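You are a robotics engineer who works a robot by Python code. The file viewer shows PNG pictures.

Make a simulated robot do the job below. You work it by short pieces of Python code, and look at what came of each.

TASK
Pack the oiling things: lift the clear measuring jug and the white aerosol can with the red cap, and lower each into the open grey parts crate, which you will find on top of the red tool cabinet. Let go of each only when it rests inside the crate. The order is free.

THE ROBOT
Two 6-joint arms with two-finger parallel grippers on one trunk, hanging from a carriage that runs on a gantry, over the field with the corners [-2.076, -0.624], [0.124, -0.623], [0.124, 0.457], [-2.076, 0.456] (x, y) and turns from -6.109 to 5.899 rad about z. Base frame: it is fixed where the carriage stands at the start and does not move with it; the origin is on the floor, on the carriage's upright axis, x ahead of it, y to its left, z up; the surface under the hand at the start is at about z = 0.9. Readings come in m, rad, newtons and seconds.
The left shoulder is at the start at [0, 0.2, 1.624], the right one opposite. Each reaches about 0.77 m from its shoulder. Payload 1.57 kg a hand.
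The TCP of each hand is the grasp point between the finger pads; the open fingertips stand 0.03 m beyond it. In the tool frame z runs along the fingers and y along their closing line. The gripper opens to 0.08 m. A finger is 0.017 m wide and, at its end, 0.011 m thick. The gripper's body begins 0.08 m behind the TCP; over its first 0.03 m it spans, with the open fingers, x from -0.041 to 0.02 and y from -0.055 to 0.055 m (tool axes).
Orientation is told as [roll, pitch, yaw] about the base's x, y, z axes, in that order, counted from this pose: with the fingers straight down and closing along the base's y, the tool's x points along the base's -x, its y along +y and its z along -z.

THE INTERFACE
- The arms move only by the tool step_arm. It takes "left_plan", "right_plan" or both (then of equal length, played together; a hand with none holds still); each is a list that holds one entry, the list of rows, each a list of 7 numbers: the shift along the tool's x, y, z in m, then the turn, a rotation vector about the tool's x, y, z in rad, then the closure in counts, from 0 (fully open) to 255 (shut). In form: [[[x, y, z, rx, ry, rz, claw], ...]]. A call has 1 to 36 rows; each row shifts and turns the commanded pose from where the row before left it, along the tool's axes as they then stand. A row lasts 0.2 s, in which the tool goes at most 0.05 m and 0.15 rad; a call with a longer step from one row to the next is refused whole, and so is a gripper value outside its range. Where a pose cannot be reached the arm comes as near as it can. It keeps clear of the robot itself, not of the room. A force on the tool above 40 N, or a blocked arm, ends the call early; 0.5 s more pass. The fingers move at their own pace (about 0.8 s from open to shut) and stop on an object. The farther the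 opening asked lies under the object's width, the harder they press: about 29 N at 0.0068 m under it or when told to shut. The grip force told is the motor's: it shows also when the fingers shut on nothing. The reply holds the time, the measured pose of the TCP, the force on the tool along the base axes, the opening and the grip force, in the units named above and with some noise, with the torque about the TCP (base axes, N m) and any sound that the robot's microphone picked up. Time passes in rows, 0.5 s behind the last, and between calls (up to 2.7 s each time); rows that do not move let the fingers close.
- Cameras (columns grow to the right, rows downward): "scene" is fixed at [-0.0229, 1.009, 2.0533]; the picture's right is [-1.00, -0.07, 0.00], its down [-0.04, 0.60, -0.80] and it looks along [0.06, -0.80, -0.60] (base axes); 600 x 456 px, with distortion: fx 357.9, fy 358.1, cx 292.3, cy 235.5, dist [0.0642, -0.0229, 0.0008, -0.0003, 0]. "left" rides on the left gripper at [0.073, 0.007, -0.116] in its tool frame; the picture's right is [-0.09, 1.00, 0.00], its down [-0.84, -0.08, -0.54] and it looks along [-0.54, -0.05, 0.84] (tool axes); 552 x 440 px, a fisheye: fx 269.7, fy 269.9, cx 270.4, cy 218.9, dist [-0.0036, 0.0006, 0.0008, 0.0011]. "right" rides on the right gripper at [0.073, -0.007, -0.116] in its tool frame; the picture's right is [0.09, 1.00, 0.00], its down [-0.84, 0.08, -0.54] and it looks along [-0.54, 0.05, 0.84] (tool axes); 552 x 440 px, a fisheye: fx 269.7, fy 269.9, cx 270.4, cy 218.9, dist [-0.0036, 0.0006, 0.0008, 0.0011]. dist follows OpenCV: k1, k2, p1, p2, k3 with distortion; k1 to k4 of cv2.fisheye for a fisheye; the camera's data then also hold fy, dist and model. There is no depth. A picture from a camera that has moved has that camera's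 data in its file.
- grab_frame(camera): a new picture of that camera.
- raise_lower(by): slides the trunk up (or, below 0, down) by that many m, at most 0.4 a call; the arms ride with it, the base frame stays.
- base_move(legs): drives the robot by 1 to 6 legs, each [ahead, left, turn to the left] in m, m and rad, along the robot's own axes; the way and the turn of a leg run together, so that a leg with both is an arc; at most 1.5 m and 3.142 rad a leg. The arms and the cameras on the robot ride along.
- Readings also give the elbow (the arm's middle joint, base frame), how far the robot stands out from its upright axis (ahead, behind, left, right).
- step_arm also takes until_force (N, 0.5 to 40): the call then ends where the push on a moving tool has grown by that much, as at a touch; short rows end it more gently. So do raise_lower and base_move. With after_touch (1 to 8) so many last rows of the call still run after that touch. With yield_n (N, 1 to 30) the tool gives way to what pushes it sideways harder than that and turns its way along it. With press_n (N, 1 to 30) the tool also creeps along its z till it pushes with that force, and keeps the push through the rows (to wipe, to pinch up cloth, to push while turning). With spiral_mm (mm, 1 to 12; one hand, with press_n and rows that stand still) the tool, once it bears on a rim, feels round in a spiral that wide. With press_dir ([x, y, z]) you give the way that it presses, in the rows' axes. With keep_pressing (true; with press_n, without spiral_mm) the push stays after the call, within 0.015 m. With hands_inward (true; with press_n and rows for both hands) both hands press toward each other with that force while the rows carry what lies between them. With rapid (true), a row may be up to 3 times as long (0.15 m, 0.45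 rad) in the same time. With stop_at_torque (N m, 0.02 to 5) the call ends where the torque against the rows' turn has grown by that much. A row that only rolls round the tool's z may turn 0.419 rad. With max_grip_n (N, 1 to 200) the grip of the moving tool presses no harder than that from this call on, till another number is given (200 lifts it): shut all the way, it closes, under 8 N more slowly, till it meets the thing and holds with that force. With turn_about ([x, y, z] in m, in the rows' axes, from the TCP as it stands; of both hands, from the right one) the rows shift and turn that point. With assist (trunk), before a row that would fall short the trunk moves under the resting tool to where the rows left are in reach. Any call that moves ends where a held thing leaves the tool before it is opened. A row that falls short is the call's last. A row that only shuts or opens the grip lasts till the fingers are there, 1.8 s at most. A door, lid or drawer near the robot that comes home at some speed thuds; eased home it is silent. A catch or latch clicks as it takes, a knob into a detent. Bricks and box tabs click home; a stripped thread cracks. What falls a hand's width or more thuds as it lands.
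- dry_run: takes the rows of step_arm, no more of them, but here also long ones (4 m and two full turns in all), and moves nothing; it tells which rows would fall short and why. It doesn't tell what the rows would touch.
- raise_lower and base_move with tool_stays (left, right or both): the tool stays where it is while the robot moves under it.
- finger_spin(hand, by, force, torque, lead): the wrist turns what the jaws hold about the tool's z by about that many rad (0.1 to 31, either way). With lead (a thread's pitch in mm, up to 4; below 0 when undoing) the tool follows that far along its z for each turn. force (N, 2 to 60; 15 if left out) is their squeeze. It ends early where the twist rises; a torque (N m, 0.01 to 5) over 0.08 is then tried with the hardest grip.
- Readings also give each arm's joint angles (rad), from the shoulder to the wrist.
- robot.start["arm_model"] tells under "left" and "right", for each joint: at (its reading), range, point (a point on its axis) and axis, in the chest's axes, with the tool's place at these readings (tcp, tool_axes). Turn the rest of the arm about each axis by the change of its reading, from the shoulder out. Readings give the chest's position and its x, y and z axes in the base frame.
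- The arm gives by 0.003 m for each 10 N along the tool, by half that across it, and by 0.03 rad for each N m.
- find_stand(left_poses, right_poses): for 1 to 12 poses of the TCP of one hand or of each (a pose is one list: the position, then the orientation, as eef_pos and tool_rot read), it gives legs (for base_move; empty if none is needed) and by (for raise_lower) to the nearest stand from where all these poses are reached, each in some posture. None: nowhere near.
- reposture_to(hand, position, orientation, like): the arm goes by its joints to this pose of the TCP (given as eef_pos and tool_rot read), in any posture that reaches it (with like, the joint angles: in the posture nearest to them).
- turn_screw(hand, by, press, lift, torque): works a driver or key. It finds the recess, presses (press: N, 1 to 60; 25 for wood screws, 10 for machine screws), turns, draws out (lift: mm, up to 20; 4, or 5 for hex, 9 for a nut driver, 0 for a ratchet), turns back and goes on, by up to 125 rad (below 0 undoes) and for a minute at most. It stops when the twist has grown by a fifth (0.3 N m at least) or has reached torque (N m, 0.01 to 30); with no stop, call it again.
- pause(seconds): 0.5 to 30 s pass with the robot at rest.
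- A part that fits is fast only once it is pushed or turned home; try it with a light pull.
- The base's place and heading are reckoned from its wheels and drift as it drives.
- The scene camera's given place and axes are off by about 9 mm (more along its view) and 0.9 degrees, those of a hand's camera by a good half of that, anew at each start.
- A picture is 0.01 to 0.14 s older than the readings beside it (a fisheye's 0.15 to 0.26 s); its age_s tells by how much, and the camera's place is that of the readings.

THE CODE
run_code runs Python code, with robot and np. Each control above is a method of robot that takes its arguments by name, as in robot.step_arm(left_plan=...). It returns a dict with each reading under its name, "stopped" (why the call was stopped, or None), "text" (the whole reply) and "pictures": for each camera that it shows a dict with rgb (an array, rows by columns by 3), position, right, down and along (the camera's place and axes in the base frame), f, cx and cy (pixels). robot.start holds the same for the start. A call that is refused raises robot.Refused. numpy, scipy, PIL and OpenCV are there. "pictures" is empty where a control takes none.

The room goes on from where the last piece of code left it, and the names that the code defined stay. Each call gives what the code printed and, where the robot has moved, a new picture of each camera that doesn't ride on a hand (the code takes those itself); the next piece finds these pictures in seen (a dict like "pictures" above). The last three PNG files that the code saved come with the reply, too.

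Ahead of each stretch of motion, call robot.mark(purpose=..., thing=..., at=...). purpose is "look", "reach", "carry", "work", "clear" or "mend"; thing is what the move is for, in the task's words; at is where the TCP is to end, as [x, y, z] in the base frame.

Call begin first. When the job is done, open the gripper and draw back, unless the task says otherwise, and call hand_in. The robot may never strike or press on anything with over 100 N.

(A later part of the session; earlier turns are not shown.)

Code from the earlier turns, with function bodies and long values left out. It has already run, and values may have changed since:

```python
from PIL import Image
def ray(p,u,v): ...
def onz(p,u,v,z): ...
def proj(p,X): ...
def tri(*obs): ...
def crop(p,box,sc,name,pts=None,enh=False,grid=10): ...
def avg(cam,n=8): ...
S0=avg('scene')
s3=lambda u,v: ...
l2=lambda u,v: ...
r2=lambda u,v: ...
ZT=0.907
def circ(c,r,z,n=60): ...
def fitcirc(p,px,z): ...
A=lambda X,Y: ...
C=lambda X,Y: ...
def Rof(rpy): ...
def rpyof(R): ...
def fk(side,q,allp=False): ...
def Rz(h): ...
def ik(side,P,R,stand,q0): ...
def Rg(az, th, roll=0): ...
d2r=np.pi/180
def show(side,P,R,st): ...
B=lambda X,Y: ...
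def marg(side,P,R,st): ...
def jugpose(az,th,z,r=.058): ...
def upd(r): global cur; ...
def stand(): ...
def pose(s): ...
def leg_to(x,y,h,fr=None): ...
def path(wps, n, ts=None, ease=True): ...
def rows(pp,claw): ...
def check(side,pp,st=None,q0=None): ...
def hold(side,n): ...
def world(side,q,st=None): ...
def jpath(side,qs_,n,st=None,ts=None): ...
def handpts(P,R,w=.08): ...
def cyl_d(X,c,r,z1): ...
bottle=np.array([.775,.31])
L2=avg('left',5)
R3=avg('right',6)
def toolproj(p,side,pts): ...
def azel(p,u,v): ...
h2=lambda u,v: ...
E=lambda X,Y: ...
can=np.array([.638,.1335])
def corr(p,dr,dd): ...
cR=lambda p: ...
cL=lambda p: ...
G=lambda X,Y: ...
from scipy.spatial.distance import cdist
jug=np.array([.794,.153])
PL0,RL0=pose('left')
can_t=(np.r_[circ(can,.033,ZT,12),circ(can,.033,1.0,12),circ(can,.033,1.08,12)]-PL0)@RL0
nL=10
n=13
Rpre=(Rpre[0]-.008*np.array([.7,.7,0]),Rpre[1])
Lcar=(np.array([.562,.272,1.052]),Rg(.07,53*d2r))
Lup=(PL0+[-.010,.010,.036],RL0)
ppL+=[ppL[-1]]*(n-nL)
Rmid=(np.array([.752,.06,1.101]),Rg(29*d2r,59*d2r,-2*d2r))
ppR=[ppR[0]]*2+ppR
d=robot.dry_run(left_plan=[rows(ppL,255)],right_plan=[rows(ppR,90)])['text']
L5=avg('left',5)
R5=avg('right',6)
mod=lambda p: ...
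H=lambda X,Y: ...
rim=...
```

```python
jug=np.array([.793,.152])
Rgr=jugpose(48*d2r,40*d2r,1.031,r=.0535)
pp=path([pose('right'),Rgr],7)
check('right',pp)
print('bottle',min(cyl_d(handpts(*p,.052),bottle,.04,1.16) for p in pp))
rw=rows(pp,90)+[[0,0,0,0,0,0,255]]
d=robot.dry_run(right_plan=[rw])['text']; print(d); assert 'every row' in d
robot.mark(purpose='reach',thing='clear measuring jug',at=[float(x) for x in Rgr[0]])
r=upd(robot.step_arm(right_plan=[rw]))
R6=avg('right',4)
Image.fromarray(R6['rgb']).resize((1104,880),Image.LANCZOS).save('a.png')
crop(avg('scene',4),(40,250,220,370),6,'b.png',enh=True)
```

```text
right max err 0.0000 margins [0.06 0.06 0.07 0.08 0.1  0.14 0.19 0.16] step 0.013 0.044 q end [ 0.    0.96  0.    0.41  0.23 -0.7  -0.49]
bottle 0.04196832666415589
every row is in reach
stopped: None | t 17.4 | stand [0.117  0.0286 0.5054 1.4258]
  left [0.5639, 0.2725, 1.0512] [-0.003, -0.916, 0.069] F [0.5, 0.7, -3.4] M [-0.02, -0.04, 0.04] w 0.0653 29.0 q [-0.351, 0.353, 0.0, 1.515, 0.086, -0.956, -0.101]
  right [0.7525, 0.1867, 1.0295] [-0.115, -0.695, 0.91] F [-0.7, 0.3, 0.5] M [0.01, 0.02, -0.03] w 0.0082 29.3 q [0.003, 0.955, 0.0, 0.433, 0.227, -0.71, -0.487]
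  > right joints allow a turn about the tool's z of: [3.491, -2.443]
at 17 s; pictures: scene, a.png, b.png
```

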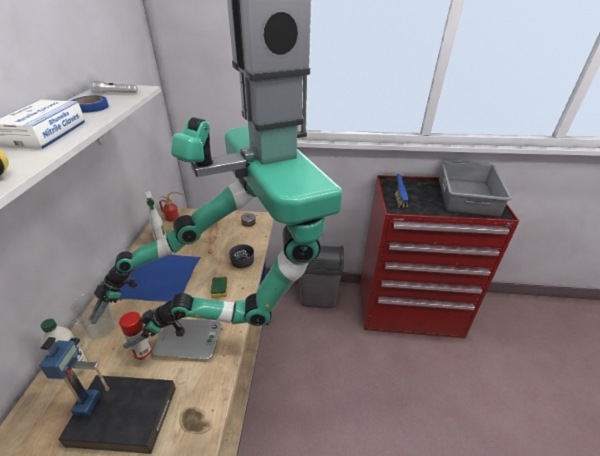

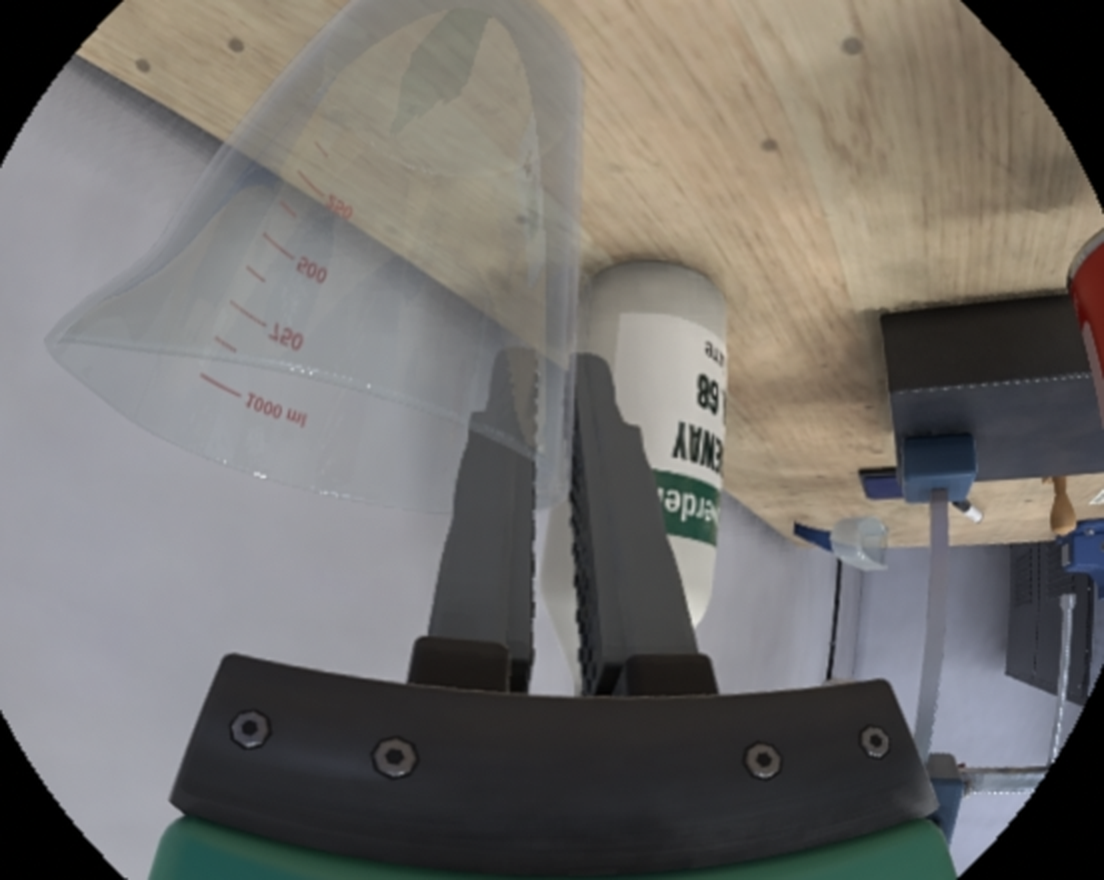

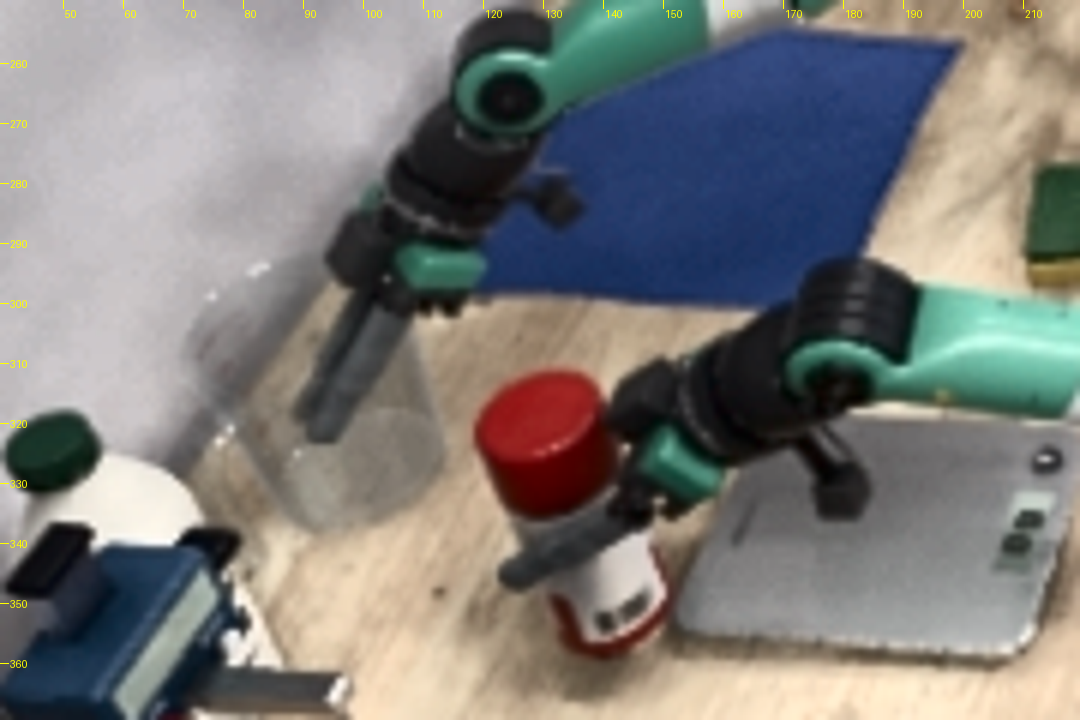

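```python
PRg,RRg=pose('right')
robot.mark(purpose='carry',thing='clear measuring jug and white aerosol can',at=[float(PRg[0]),float(PRg[1]),float(PRg[2]+.208)])
r=upd(robot.raise_lower(by=.208))
R7=avg('right',4); S7=avg('scene',8)
Image.fromarray(R7['rgb']).resize((1104,880),Image.LANCZOS).save('a.png')
crop(S7,(20,200,220,370),6,'b.png',enh=True)
crop(S7,(425,150,525,230),12,'c.png',enh=True,grid=5)
```

```text
stopped: None | t 20.4 | stand [0.1164 0.0279 0.5054 1.6327]
  left [0.5638, 0.272, 1.2589] [-0.003, -0.916, 0.069] F [0.0, -0.6, -3.1] M [-0.02, 0.02, 0.0] w 0.0653 29.1 q [-0.351, 0.351, 0.0, 1.52, 0.084, -0.956, -0.099]
  right [0.7515, 0.1865, 1.238] [-0.113, -0.696, 0.907] F [0.1, -0.3, -1.8] M [0.06, 0.05, 0.0] w 0.008 28.8 q [0.005, 0.949, 0.0, 0.45, 0.225, -0.723, -0.483]
at 20 s; pictures: scene, a.png, b.png, c.png
```

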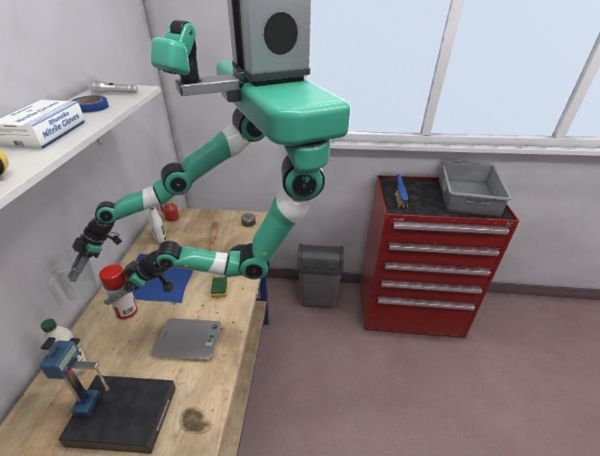

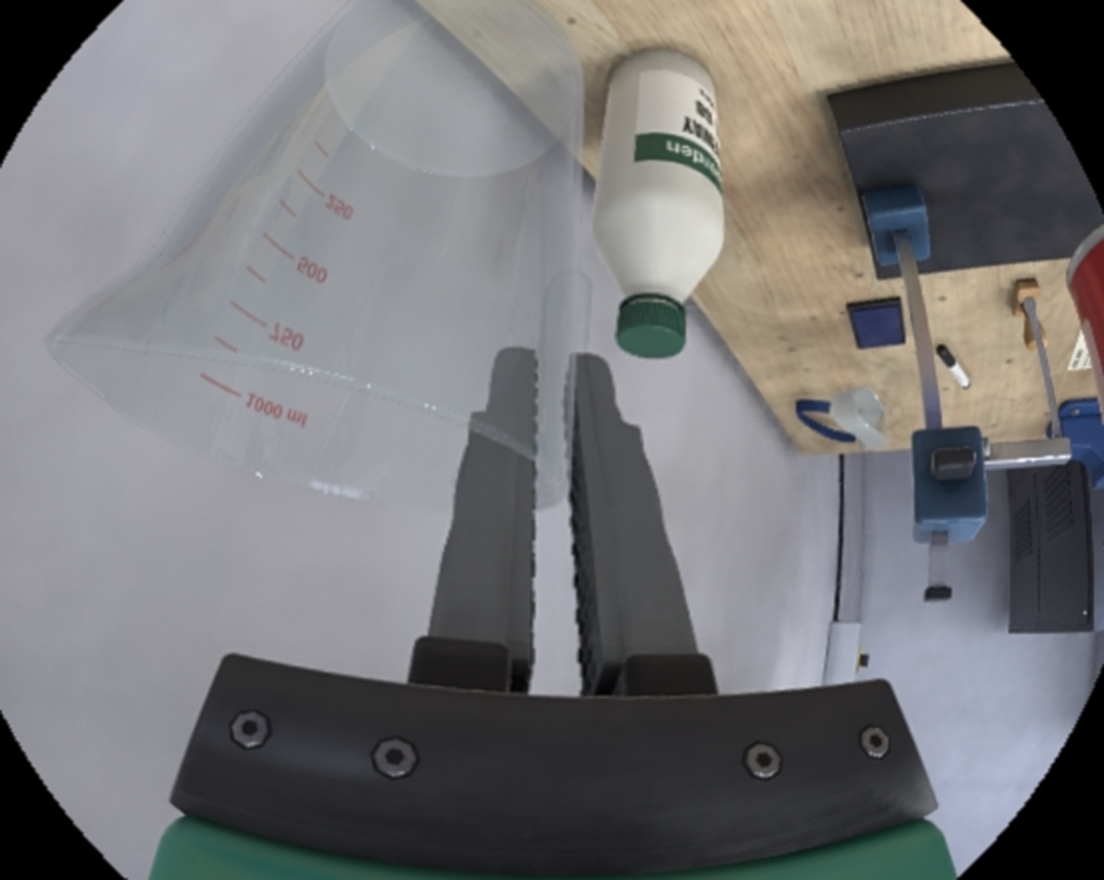

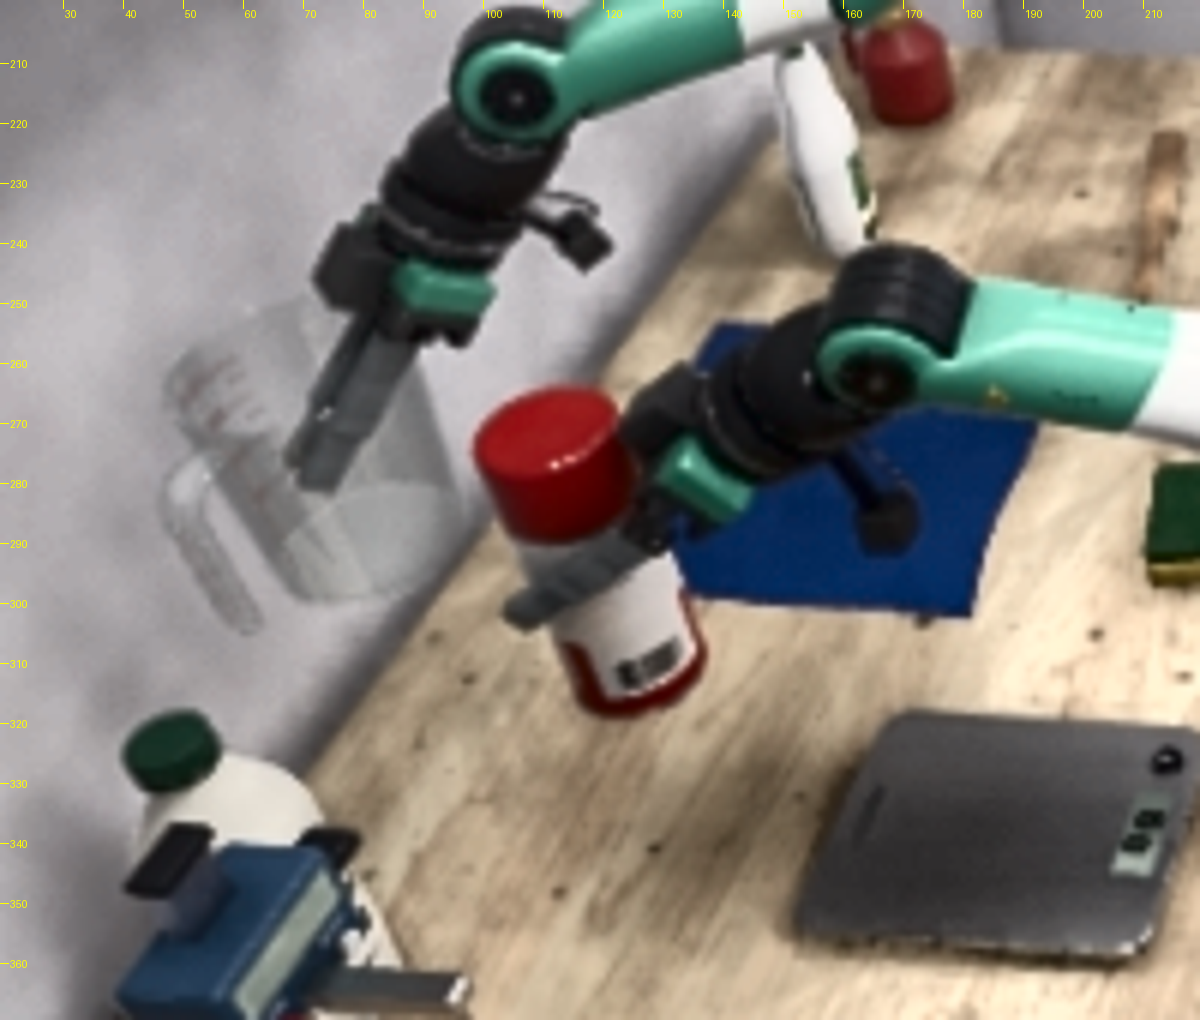

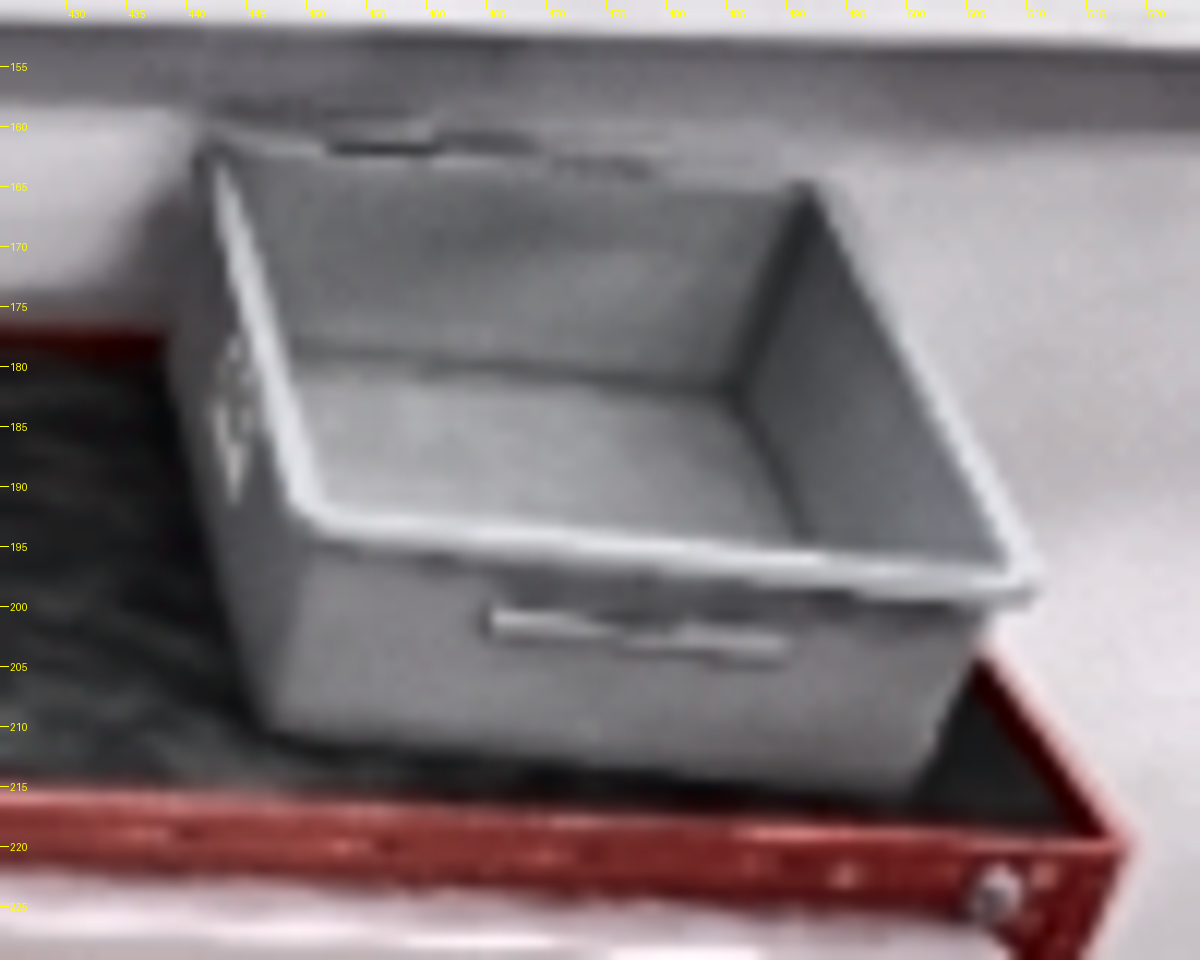

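```python
jug_now=np.array([.789,.149])
hand_dir=np.array([np.cos(92*d2r),np.sin(92*d2r)])
jw=np.r_[circ(jug_now,.046,ZT,16),circ(jug_now,.059,1.046,16),[[*(jug_now+.10*hand_dir),1.03],[*(jug_now+.095*hand_dir),.94],[*(jug_now-.076*hand_dir),1.046]]]
jug_t=(jw-PRg)@RRg; jugc_t=(np.array([*jug_now,ZT])-PRg)@RRg
canc_t=(np.array([*can,ZT])-PL0)@RL0
azL0=-.119; azR0=48*d2r
def canpose(c,zb,az): R=Rz(az-azL0)@RL0; return np.array([*c,zb])-R@canc_t,R
def jugp(c,zb,az): R=Rz(az-azR0)@RRg; return np.array([*c,zb])-R@jugc_t,R
CC=np.array([-.90,-.895]); hu=-1.71
U=np.array([np.cos(hu),np.sin(hu)]); V=np.array([-U[1],U[0]])
cplace=CC+.075*U; jplace=CC-.07*U-.005*V
res=[]
for h in (-1.8,-1.95,-2.1,-2.25):
  for x in np.arange(-1.1,-.65,.05):
    for y in np.arange(-.56,-.27,.04):
        b=np.array([x,y]); sl=b+Rz(h)[:2,:2]@[0,.2]; sr=2*b-sl
        dl=np.linalg.norm(cplace-sl); dr=np.linalg.norm(jplace+.055*V-sr)
        if not(.46<dl<.56 and .56<dr<.66): continue
        al=np.arctan2(*(cplace-sl)[::-1]); ar=np.arctan2(*(jplace+.055*V-sr)[::-1])
        st=(x,y,h,1.633)
        m=[marg('left',*canpose(cplace,1.14,al),st)[0],marg('left',*canpose(cplace,.975,al),st)[0],marg('right',*jugp(jplace,1.135,ar),st)[0],marg('right',*jugp(jplace,.975,ar),(x,y,h,1.50))[0]]
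        res.append((round(min(m),3),np.round([x,y,h],2),np.round(m,2),np.round([dl,dr,al-hu,ar-hu,al-h,ar-h],2)))
res.sort(key=lambda r:-r[0])
for r in res[:25]: print(r)
```

```text
(np.float64(0.019), array([-0.95, -0.36, -2.25]), array([0.02, 0.19, 0.06, 0.12]), array([ 0.5 ,  0.65, -0.1 ,  0.56,  0.44,  1.1 ]))
(np.float64(-0.001), array([-1.05, -0.4 , -2.1 ]), array([-0.  ,  0.3 ,  0.01,  0.15]), array([0.47, 0.66, 0.07, 0.76, 0.46, 1.15]))
(np.float64(-0.004), array([-1.1, -0.4, -1.8]), array([ 0.05, -0.  ,  0.  ,  0.14]), array([0.52, 0.66, 0.13, 0.9 , 0.22, 0.99]))
(np.float64(-0.004), array([-0.9 , -0.36, -2.25]), array([ 0.04,  0.1 , -0.  ,  0.09]), array([ 0.51,  0.64, -0.19,  0.48,  0.35,  1.02]))
(np.float64(-0.005), array([-0.95, -0.36, -2.1 ]), array([ 0.06, -0.  , -0.01,  0.08]), array([ 0.53,  0.64, -0.12,  0.6 ,  0.27,  0.99]))
(np.float64(-0.009), array([-1.05, -0.4 , -1.95]), array([ 0.02,  0.19, -0.01,  0.05]), array([0.5 , 0.64, 0.05, 0.8 , 0.29, 1.04]))
(np.float64(-0.011), array([-0.85, -0.36, -2.25]), array([ 0.06, -0.01, -0.01,  0.03]), array([ 0.53,  0.62, -0.28,  0.41,  0.26,  0.95]))
(np.float64(-0.015), array([-1. , -0.4, -2.1]), array([-0.  ,  0.28, -0.01,  0.01]), array([ 0.48,  0.63, -0.04,  0.7 ,  0.35,  1.09]))
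(np.float64(-0.016), array([-1.  , -0.36, -1.95]), array([ 0.09, -0.02, -0.  ,  0.1 ]), array([ 0.54,  0.65, -0.04,  0.7 ,  0.2 ,  0.94]))
(np.float64(-0.016), array([-0.9 , -0.36, -2.1 ]), array([ 0.08, -0.01, -0.02, -0.  ]), array([ 0.54,  0.62, -0.21,  0.52,  0.18,  0.91]))
(np.float64(-0.018), array([-1.1 , -0.44, -1.8 ]), array([ 0.  ,  0.25, -0.02, -0.  ]), array([0.48, 0.63, 0.13, 0.94, 0.22, 1.03]))
(np.float64(-0.019), array([-1.05, -0.4 , -1.8 ]), array([ 0.06, -0.01, -0.02, -0.  ]), array([0.53, 0.63, 0.03, 0.84, 0.12, 0.93]))
(np.float64(-0.022), array([-0.8 , -0.36, -2.25]), array([ 0.1 , -0.02, -0.02, -0.  ]), array([ 0.55,  0.61, -0.36,  0.33,  0.18,  0.87]))
(np.float64(-0.023), array([-1.  , -0.4 , -1.95]), array([ 0.03,  0.15, -0.02, -0.01]), array([ 0.5 ,  0.61, -0.05,  0.74,  0.19,  0.98]))
(np.float64(-0.023), array([-0.95, -0.36, -1.95]), array([ 0.11, -0.02, -0.02, -0.  ]), array([ 0.55,  0.62, -0.13,  0.63,  0.11,  0.87]))
(np.float64(-0.025), array([-0.95, -0.4 , -2.1 ]), array([ 0.01,  0.24, -0.03, -0.01]), array([ 0.49,  0.6 , -0.14,  0.63,  0.25,  1.02]))
(np.float64(-0.025), array([-0.9 , -0.4 , -2.25]), array([-0.  ,  0.29, -0.03, -0.01]), array([ 0.47,  0.6 , -0.22,  0.51,  0.32,  1.05]))
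(np.float64(-0.026), array([-0.85, -0.36, -2.1 ]), array([ 0.12, -0.03, -0.02, -0.01]), array([ 0.56,  0.6 , -0.29,  0.45,  0.1 ,  0.84]))
(np.float64(-0.03), array([-0.85, -0.4 , -2.25]), array([ 0.01,  0.21, -0.03, -0.02]), array([ 0.49,  0.58, -0.31,  0.43,  0.23,  0.97]))
(np.float64(-0.031), array([-1. , -0.4, -1.8]), array([ 0.07, -0.01, -0.03, -0.02]), array([ 0.53,  0.59, -0.06,  0.78,  0.03,  0.87]))
(np.float64(-0.032), array([-1.05, -0.44, -1.8 ]), array([ 0.01,  0.24, -0.03, -0.02]), array([0.49, 0.6 , 0.03, 0.88, 0.12, 0.97]))
(np.float64(-0.032), array([-0.95, -0.4 , -1.95]), array([ 0.04,  0.03, -0.03, -0.02]), array([ 0.52,  0.59, -0.15,  0.67,  0.09,  0.91]))
(np.float64(-0.032), array([-0.9, -0.4, -2.1]), array([ 0.03,  0.16, -0.03, -0.02]), array([ 0.5 ,  0.58, -0.23,  0.55,  0.16,  0.94]))
(np.float64(-0.032), array([-0.8 , -0.4 , -2.25]), array([ 0.04,  0.01, -0.03, -0.02]), array([ 0.52,  0.57, -0.4 ,  0.34,  0.14,  0.88]))
(np.float64(-0.033), array([-0.75, -0.4 , -2.25]), array([ 0.09, -0.02, -0.03, -0.02]), array([ 0.54,  0.56, -0.48,  0.25,  0.06,  0.79]))
at 20 s; pictures: none, as the robot has not moved
```

```python
def simlegs(fr,legs,k=12):
    x,y,h=fr; out=[(x,y,h)]
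    for a,l,th in legs:
        for s in np.linspace(0,1,k+1)[1:]:
            t=th*s; Vm=np.eye(2) if abs(t)<1e-6 else np.array([[np.sin(t),-(1-np.cos(t))],[1-np.cos(t),np.sin(t)]])/t
            d=Rz(h)[:2,:2]@Vm@np.array([a,l])*s; out.append((x+d[0],y+d[1],h+t))
        x,y,h=out[-1]
    return out
def held_pts():
    PL,RL=pose('left');PR,RR=pose('right')
    return np.r_[PL+can_t@RL.T,handpts(PL,RL,.065)],np.r_[PR+jug_t@RR.T,handpts(PR,RR,.008)]
def crate_d(X):
    d=X[:,:2]-CC; e=np.maximum(np.abs(np.c_[d@U,d@V])-[.21,.15],0); return np.linalg.norm(e,axis=1).min()
def sweep(legs):
    s0=stand(); Lp,Rp=held_pts(); loc=lambda X:(X-[s0[0],s0[1],0])@Rz(s0[2])
    Lc,Rc=loc(Lp),loc(Rp)
    for x,y,h in simlegs(s0[:3],legs,6):
        Lw=Lc@Rz(h).T+[x,y,0]; Rw=Rc@Rz(h).T+[x,y,0]; W=np.r_[Lw,Rw]
        print(np.round([x,y,h],2),'xmax %.2f ymin %.2f crate L %.2f R %.2f bottle %.3f spray %.2f'%(W[:,0].max(),W[:,1].min(),crate_d(Lw),crate_d(Rw),cyl_d(W,bottle,.04,1.16),cyl_d(W,np.array([.78,-.44]),.05,1.22)))
mid=(-.26,.10,-.70); pau=(-.62,.08,-1.9)
legs=[leg_to(*mid),leg_to(*pau,fr=mid)]; print(legs); sweep(legs)
```

```text
[[-0.40635675880049116, 0.03586759074214807, -1.209], [-0.0818518813861354, -0.3742873835241083, -1.2]]
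[0.12 0.03 0.51] xmax 0.85 ymin 0.05 crate L 1.46 R 1.56 bottle 0.027 spray 0.46
[0.05 0.01 0.3 ] xmax 0.79 ymin -0.08 crate L 1.39 R 1.44 bottle 0.187 spray 0.31
[-0.02 -0.    0.1 ] xmax 0.71 ymin -0.22 crate L 1.31 R 1.32 bottle 0.302 spray 0.21
[-0.08  0.   -0.1 ] xmax 0.60 ymin -0.34 crate L 1.21 R 1.18 bottle 0.417 spray 0.19
[-0.15  0.02 -0.3 ] xmax 0.47 ymin -0.44 crate L 1.12 R 1.03 bottle 0.536 spray 0.28
[-0.21  0.06 -0.5 ] xmax 0.34 ymin -0.51 crate L 1.02 R 0.88 bottle 0.649 spray 0.40
[-0.26  0.1  -0.7 ] xmax 0.18 ymin -0.55 crate L 0.92 R 0.74 bottle 0.746 spray 0.55
[-0.31  0.07 -0.9 ] xmax 0.05 ymin -0.64 crate L 0.76 R 0.57 bottle 0.884 spray 0.68
[-0.37  0.04 -1.1 ] xmax -0.09 ymin -0.69 crate L 0.59 R 0.37 bottle 1.020 spray 0.83
[-0.44  0.03 -1.3 ] xmax -0.23 ymin -0.71 crate L 0.43 R 0.19 bottle 1.154 spray 0.97
[-0.5   0.04 -1.5 ] xmax -0.37 ymin -0.68 crate L 0.30 R 0.04 bottle 1.283 spray 1.11
[-0.56  0.05 -1.7 ] xmax -0.52 ymin -0.62 crate L 0.23 R 0.07 bottle 1.404 spray 1.25
[-0.62  0.08 -1.9 ] xmax -0.65 ymin -0.53 crate L 0.24 R 0.14 bottle 1.515 spray 1.39
at 20 s; pictures: none, as the robot has not moved
```

```python
mid=(-.25,.12,-.74); pau=(-.60,.12,-1.95)
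legs=[leg_to(*mid),leg_to(*pau,fr=mid)]; print(legs); sweep(legs)
robot.mark(purpose='carry',thing='white aerosol can and clear measuring jug, to the grey parts crate',at=[float(cplace[0]),float(cplace[1]),1.25])
r=upd(robot.base_move(legs=legs))
L8=avg('left',5); R8=avg('right',5); S8=avg('scene',5)
Image.fromarray(L8['rgb']).resize((1104,880),Image.LANCZOS).save('a.png')
Image.fromarray(R8['rgb']).resize((1104,880),Image.LANCZOS).save('b.png')
```

```text
[[-0.4005593769453328, 0.05030090760003221, -1.249], [-0.08335142424122534, -0.3628493787789905, -1.21]]
[0.12 0.03 0.51] xmax 0.85 ymin 0.05 crate L 1.46 R 1.56 bottle 0.027 spray 0.46
[0.05 0.01 0.3 ] xmax 0.79 ymin -0.09 crate L 1.39 R 1.44 bottle 0.189 spray 0.31
[-0.02  0.    0.09] xmax 0.71 ymin -0.23 crate L 1.31 R 1.32 bottle 0.302 spray 0.21
[-0.08  0.01 -0.12] xmax 0.59 ymin -0.34 crate L 1.22 R 1.17 bottle 0.418 spray 0.19
[-0.14  0.04 -0.33] xmax 0.47 ymin -0.44 crate L 1.12 R 1.02 bottle 0.537 spray 0.28
[-0.2   0.07 -0.54] xmax 0.33 ymin -0.50 crate L 1.03 R 0.87 bottle 0.647 spray 0.41
[-0.25  0.12 -0.74] xmax 0.18 ymin -0.54 crate L 0.92 R 0.74 bottle 0.743 spray 0.56
[-0.3   0.09 -0.95] xmax 0.04 ymin -0.62 crate L 0.75 R 0.56 bottle 0.879 spray 0.69
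[-0.36  0.07 -1.15] xmax -0.10 ymin -0.67 crate L 0.59 R 0.36 bottle 1.013 spray 0.84
[-0.43  0.07 -1.35] xmax -0.23 ymin -0.67 crate L 0.44 R 0.19 bottle 1.145 spray 0.98
[-0.49  0.07 -1.55] xmax -0.38 ymin -0.64 crate L 0.32 R 0.07 bottle 1.272 spray 1.12
[-0.55  0.09 -1.75] xmax -0.52 ymin -0.57 crate L 0.27 R 0.12 bottle 1.390 spray 1.26
[-0.6   0.12 -1.95] xmax -0.65 ymin -0.47 crate L 0.29 R 0.20 bottle 1.498 spray 1.39
stopped: stopped in leg 1: the held thing left the tool; the commanded pose is now the measured one | t 22.9 | stand [0.0634 0.0138 0.3333 1.6312]
  left [0.5461, 0.1767, 1.2601] [-0.004, -0.917, -0.102] F [0.1, -0.3, -2.9] M [-0.01, 0.01, 0.0] w 0.0653 29.2 q [-0.351, 0.353, 0.0, 1.518, 0.086, -0.958, -0.101]
  right [0.7172, 0.0605, 1.2373] [-0.116, -0.695, 0.74] F [0.1, 0.2, -0.5] M [-0.02, 0.01, -0.02] w 0.0 23.1 q [0.003, 0.946, 0.0, 0.457, 0.222, -0.724, -0.48]
  > heard: thud
  > stopped in leg 1: the held thing left the tool; the commanded pose is now the measured one
at 23 s; pictures: scene, a.png, b.png
```

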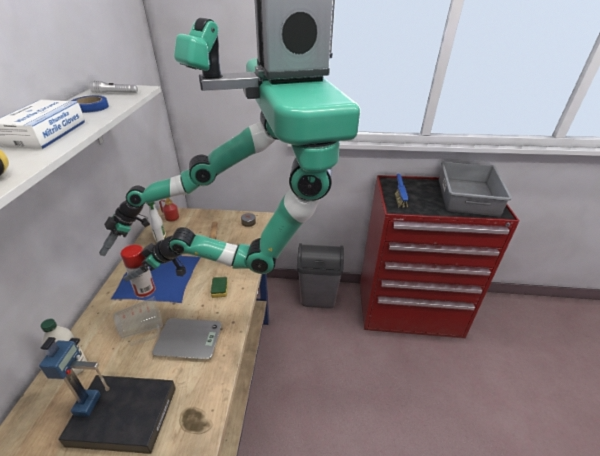

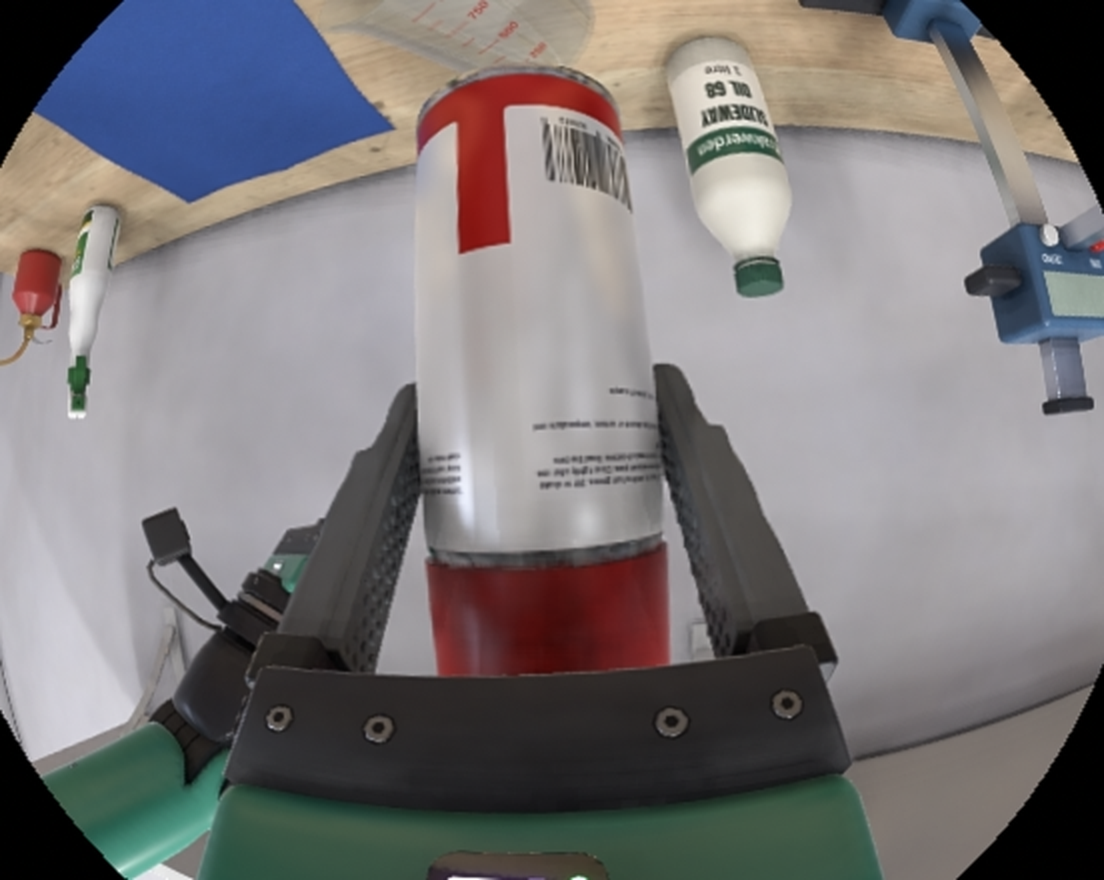

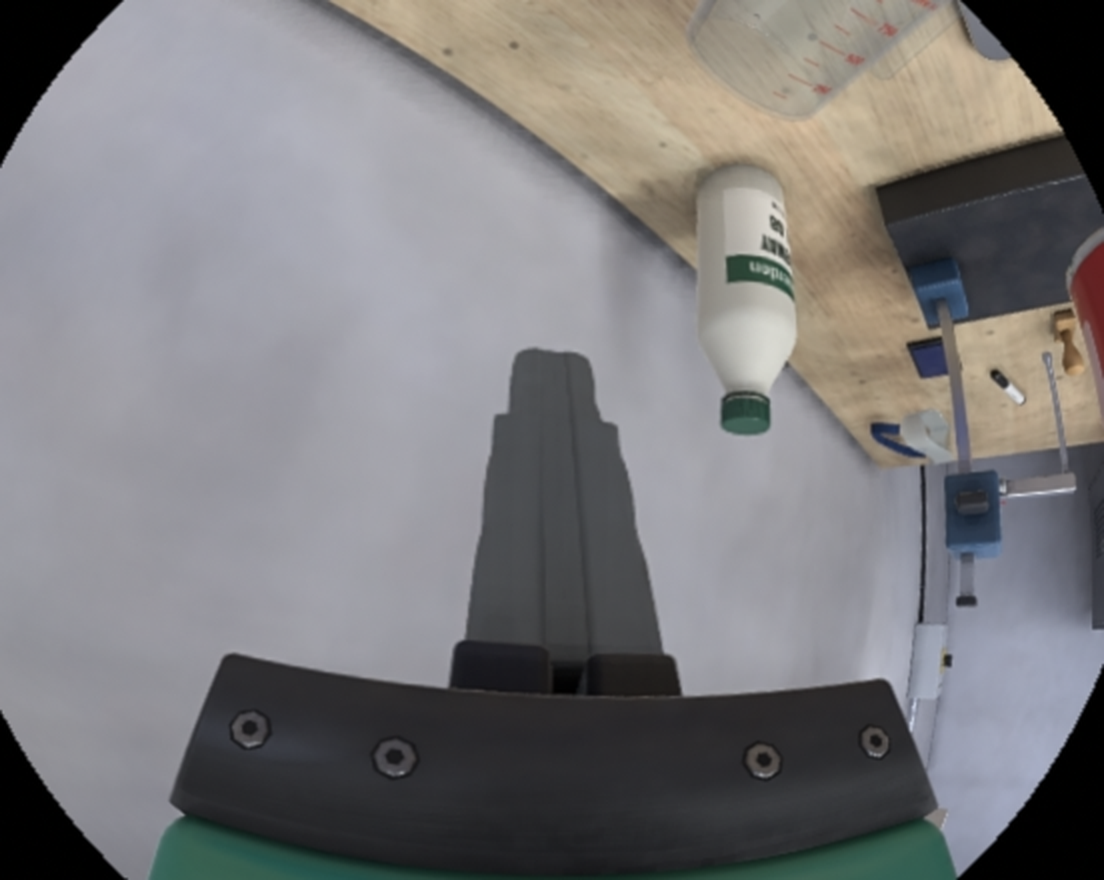

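```python
S8=avg('scene',14); L8=avg('left',8); R8=avg('right',8)
crop(S8,(95,285,185,355),14,'a.png',enh=True,grid=5)
crop(R8,(325,0,505,90),7,'b.png',enh=True)
crop(L8,(150,0,320,60),8,'c.png',enh=True)
df=np.abs(S8['rgb'].astype(int)-S0['rgb'].astype(int)).max(2)
Image.fromarray(np.clip(df*4,0,255).astype(np.uint8)).resize((1200,912)).save('/tmp/diff.png')
```

```text
at 23 s; pictures: b.png, c.png, diff.png
```

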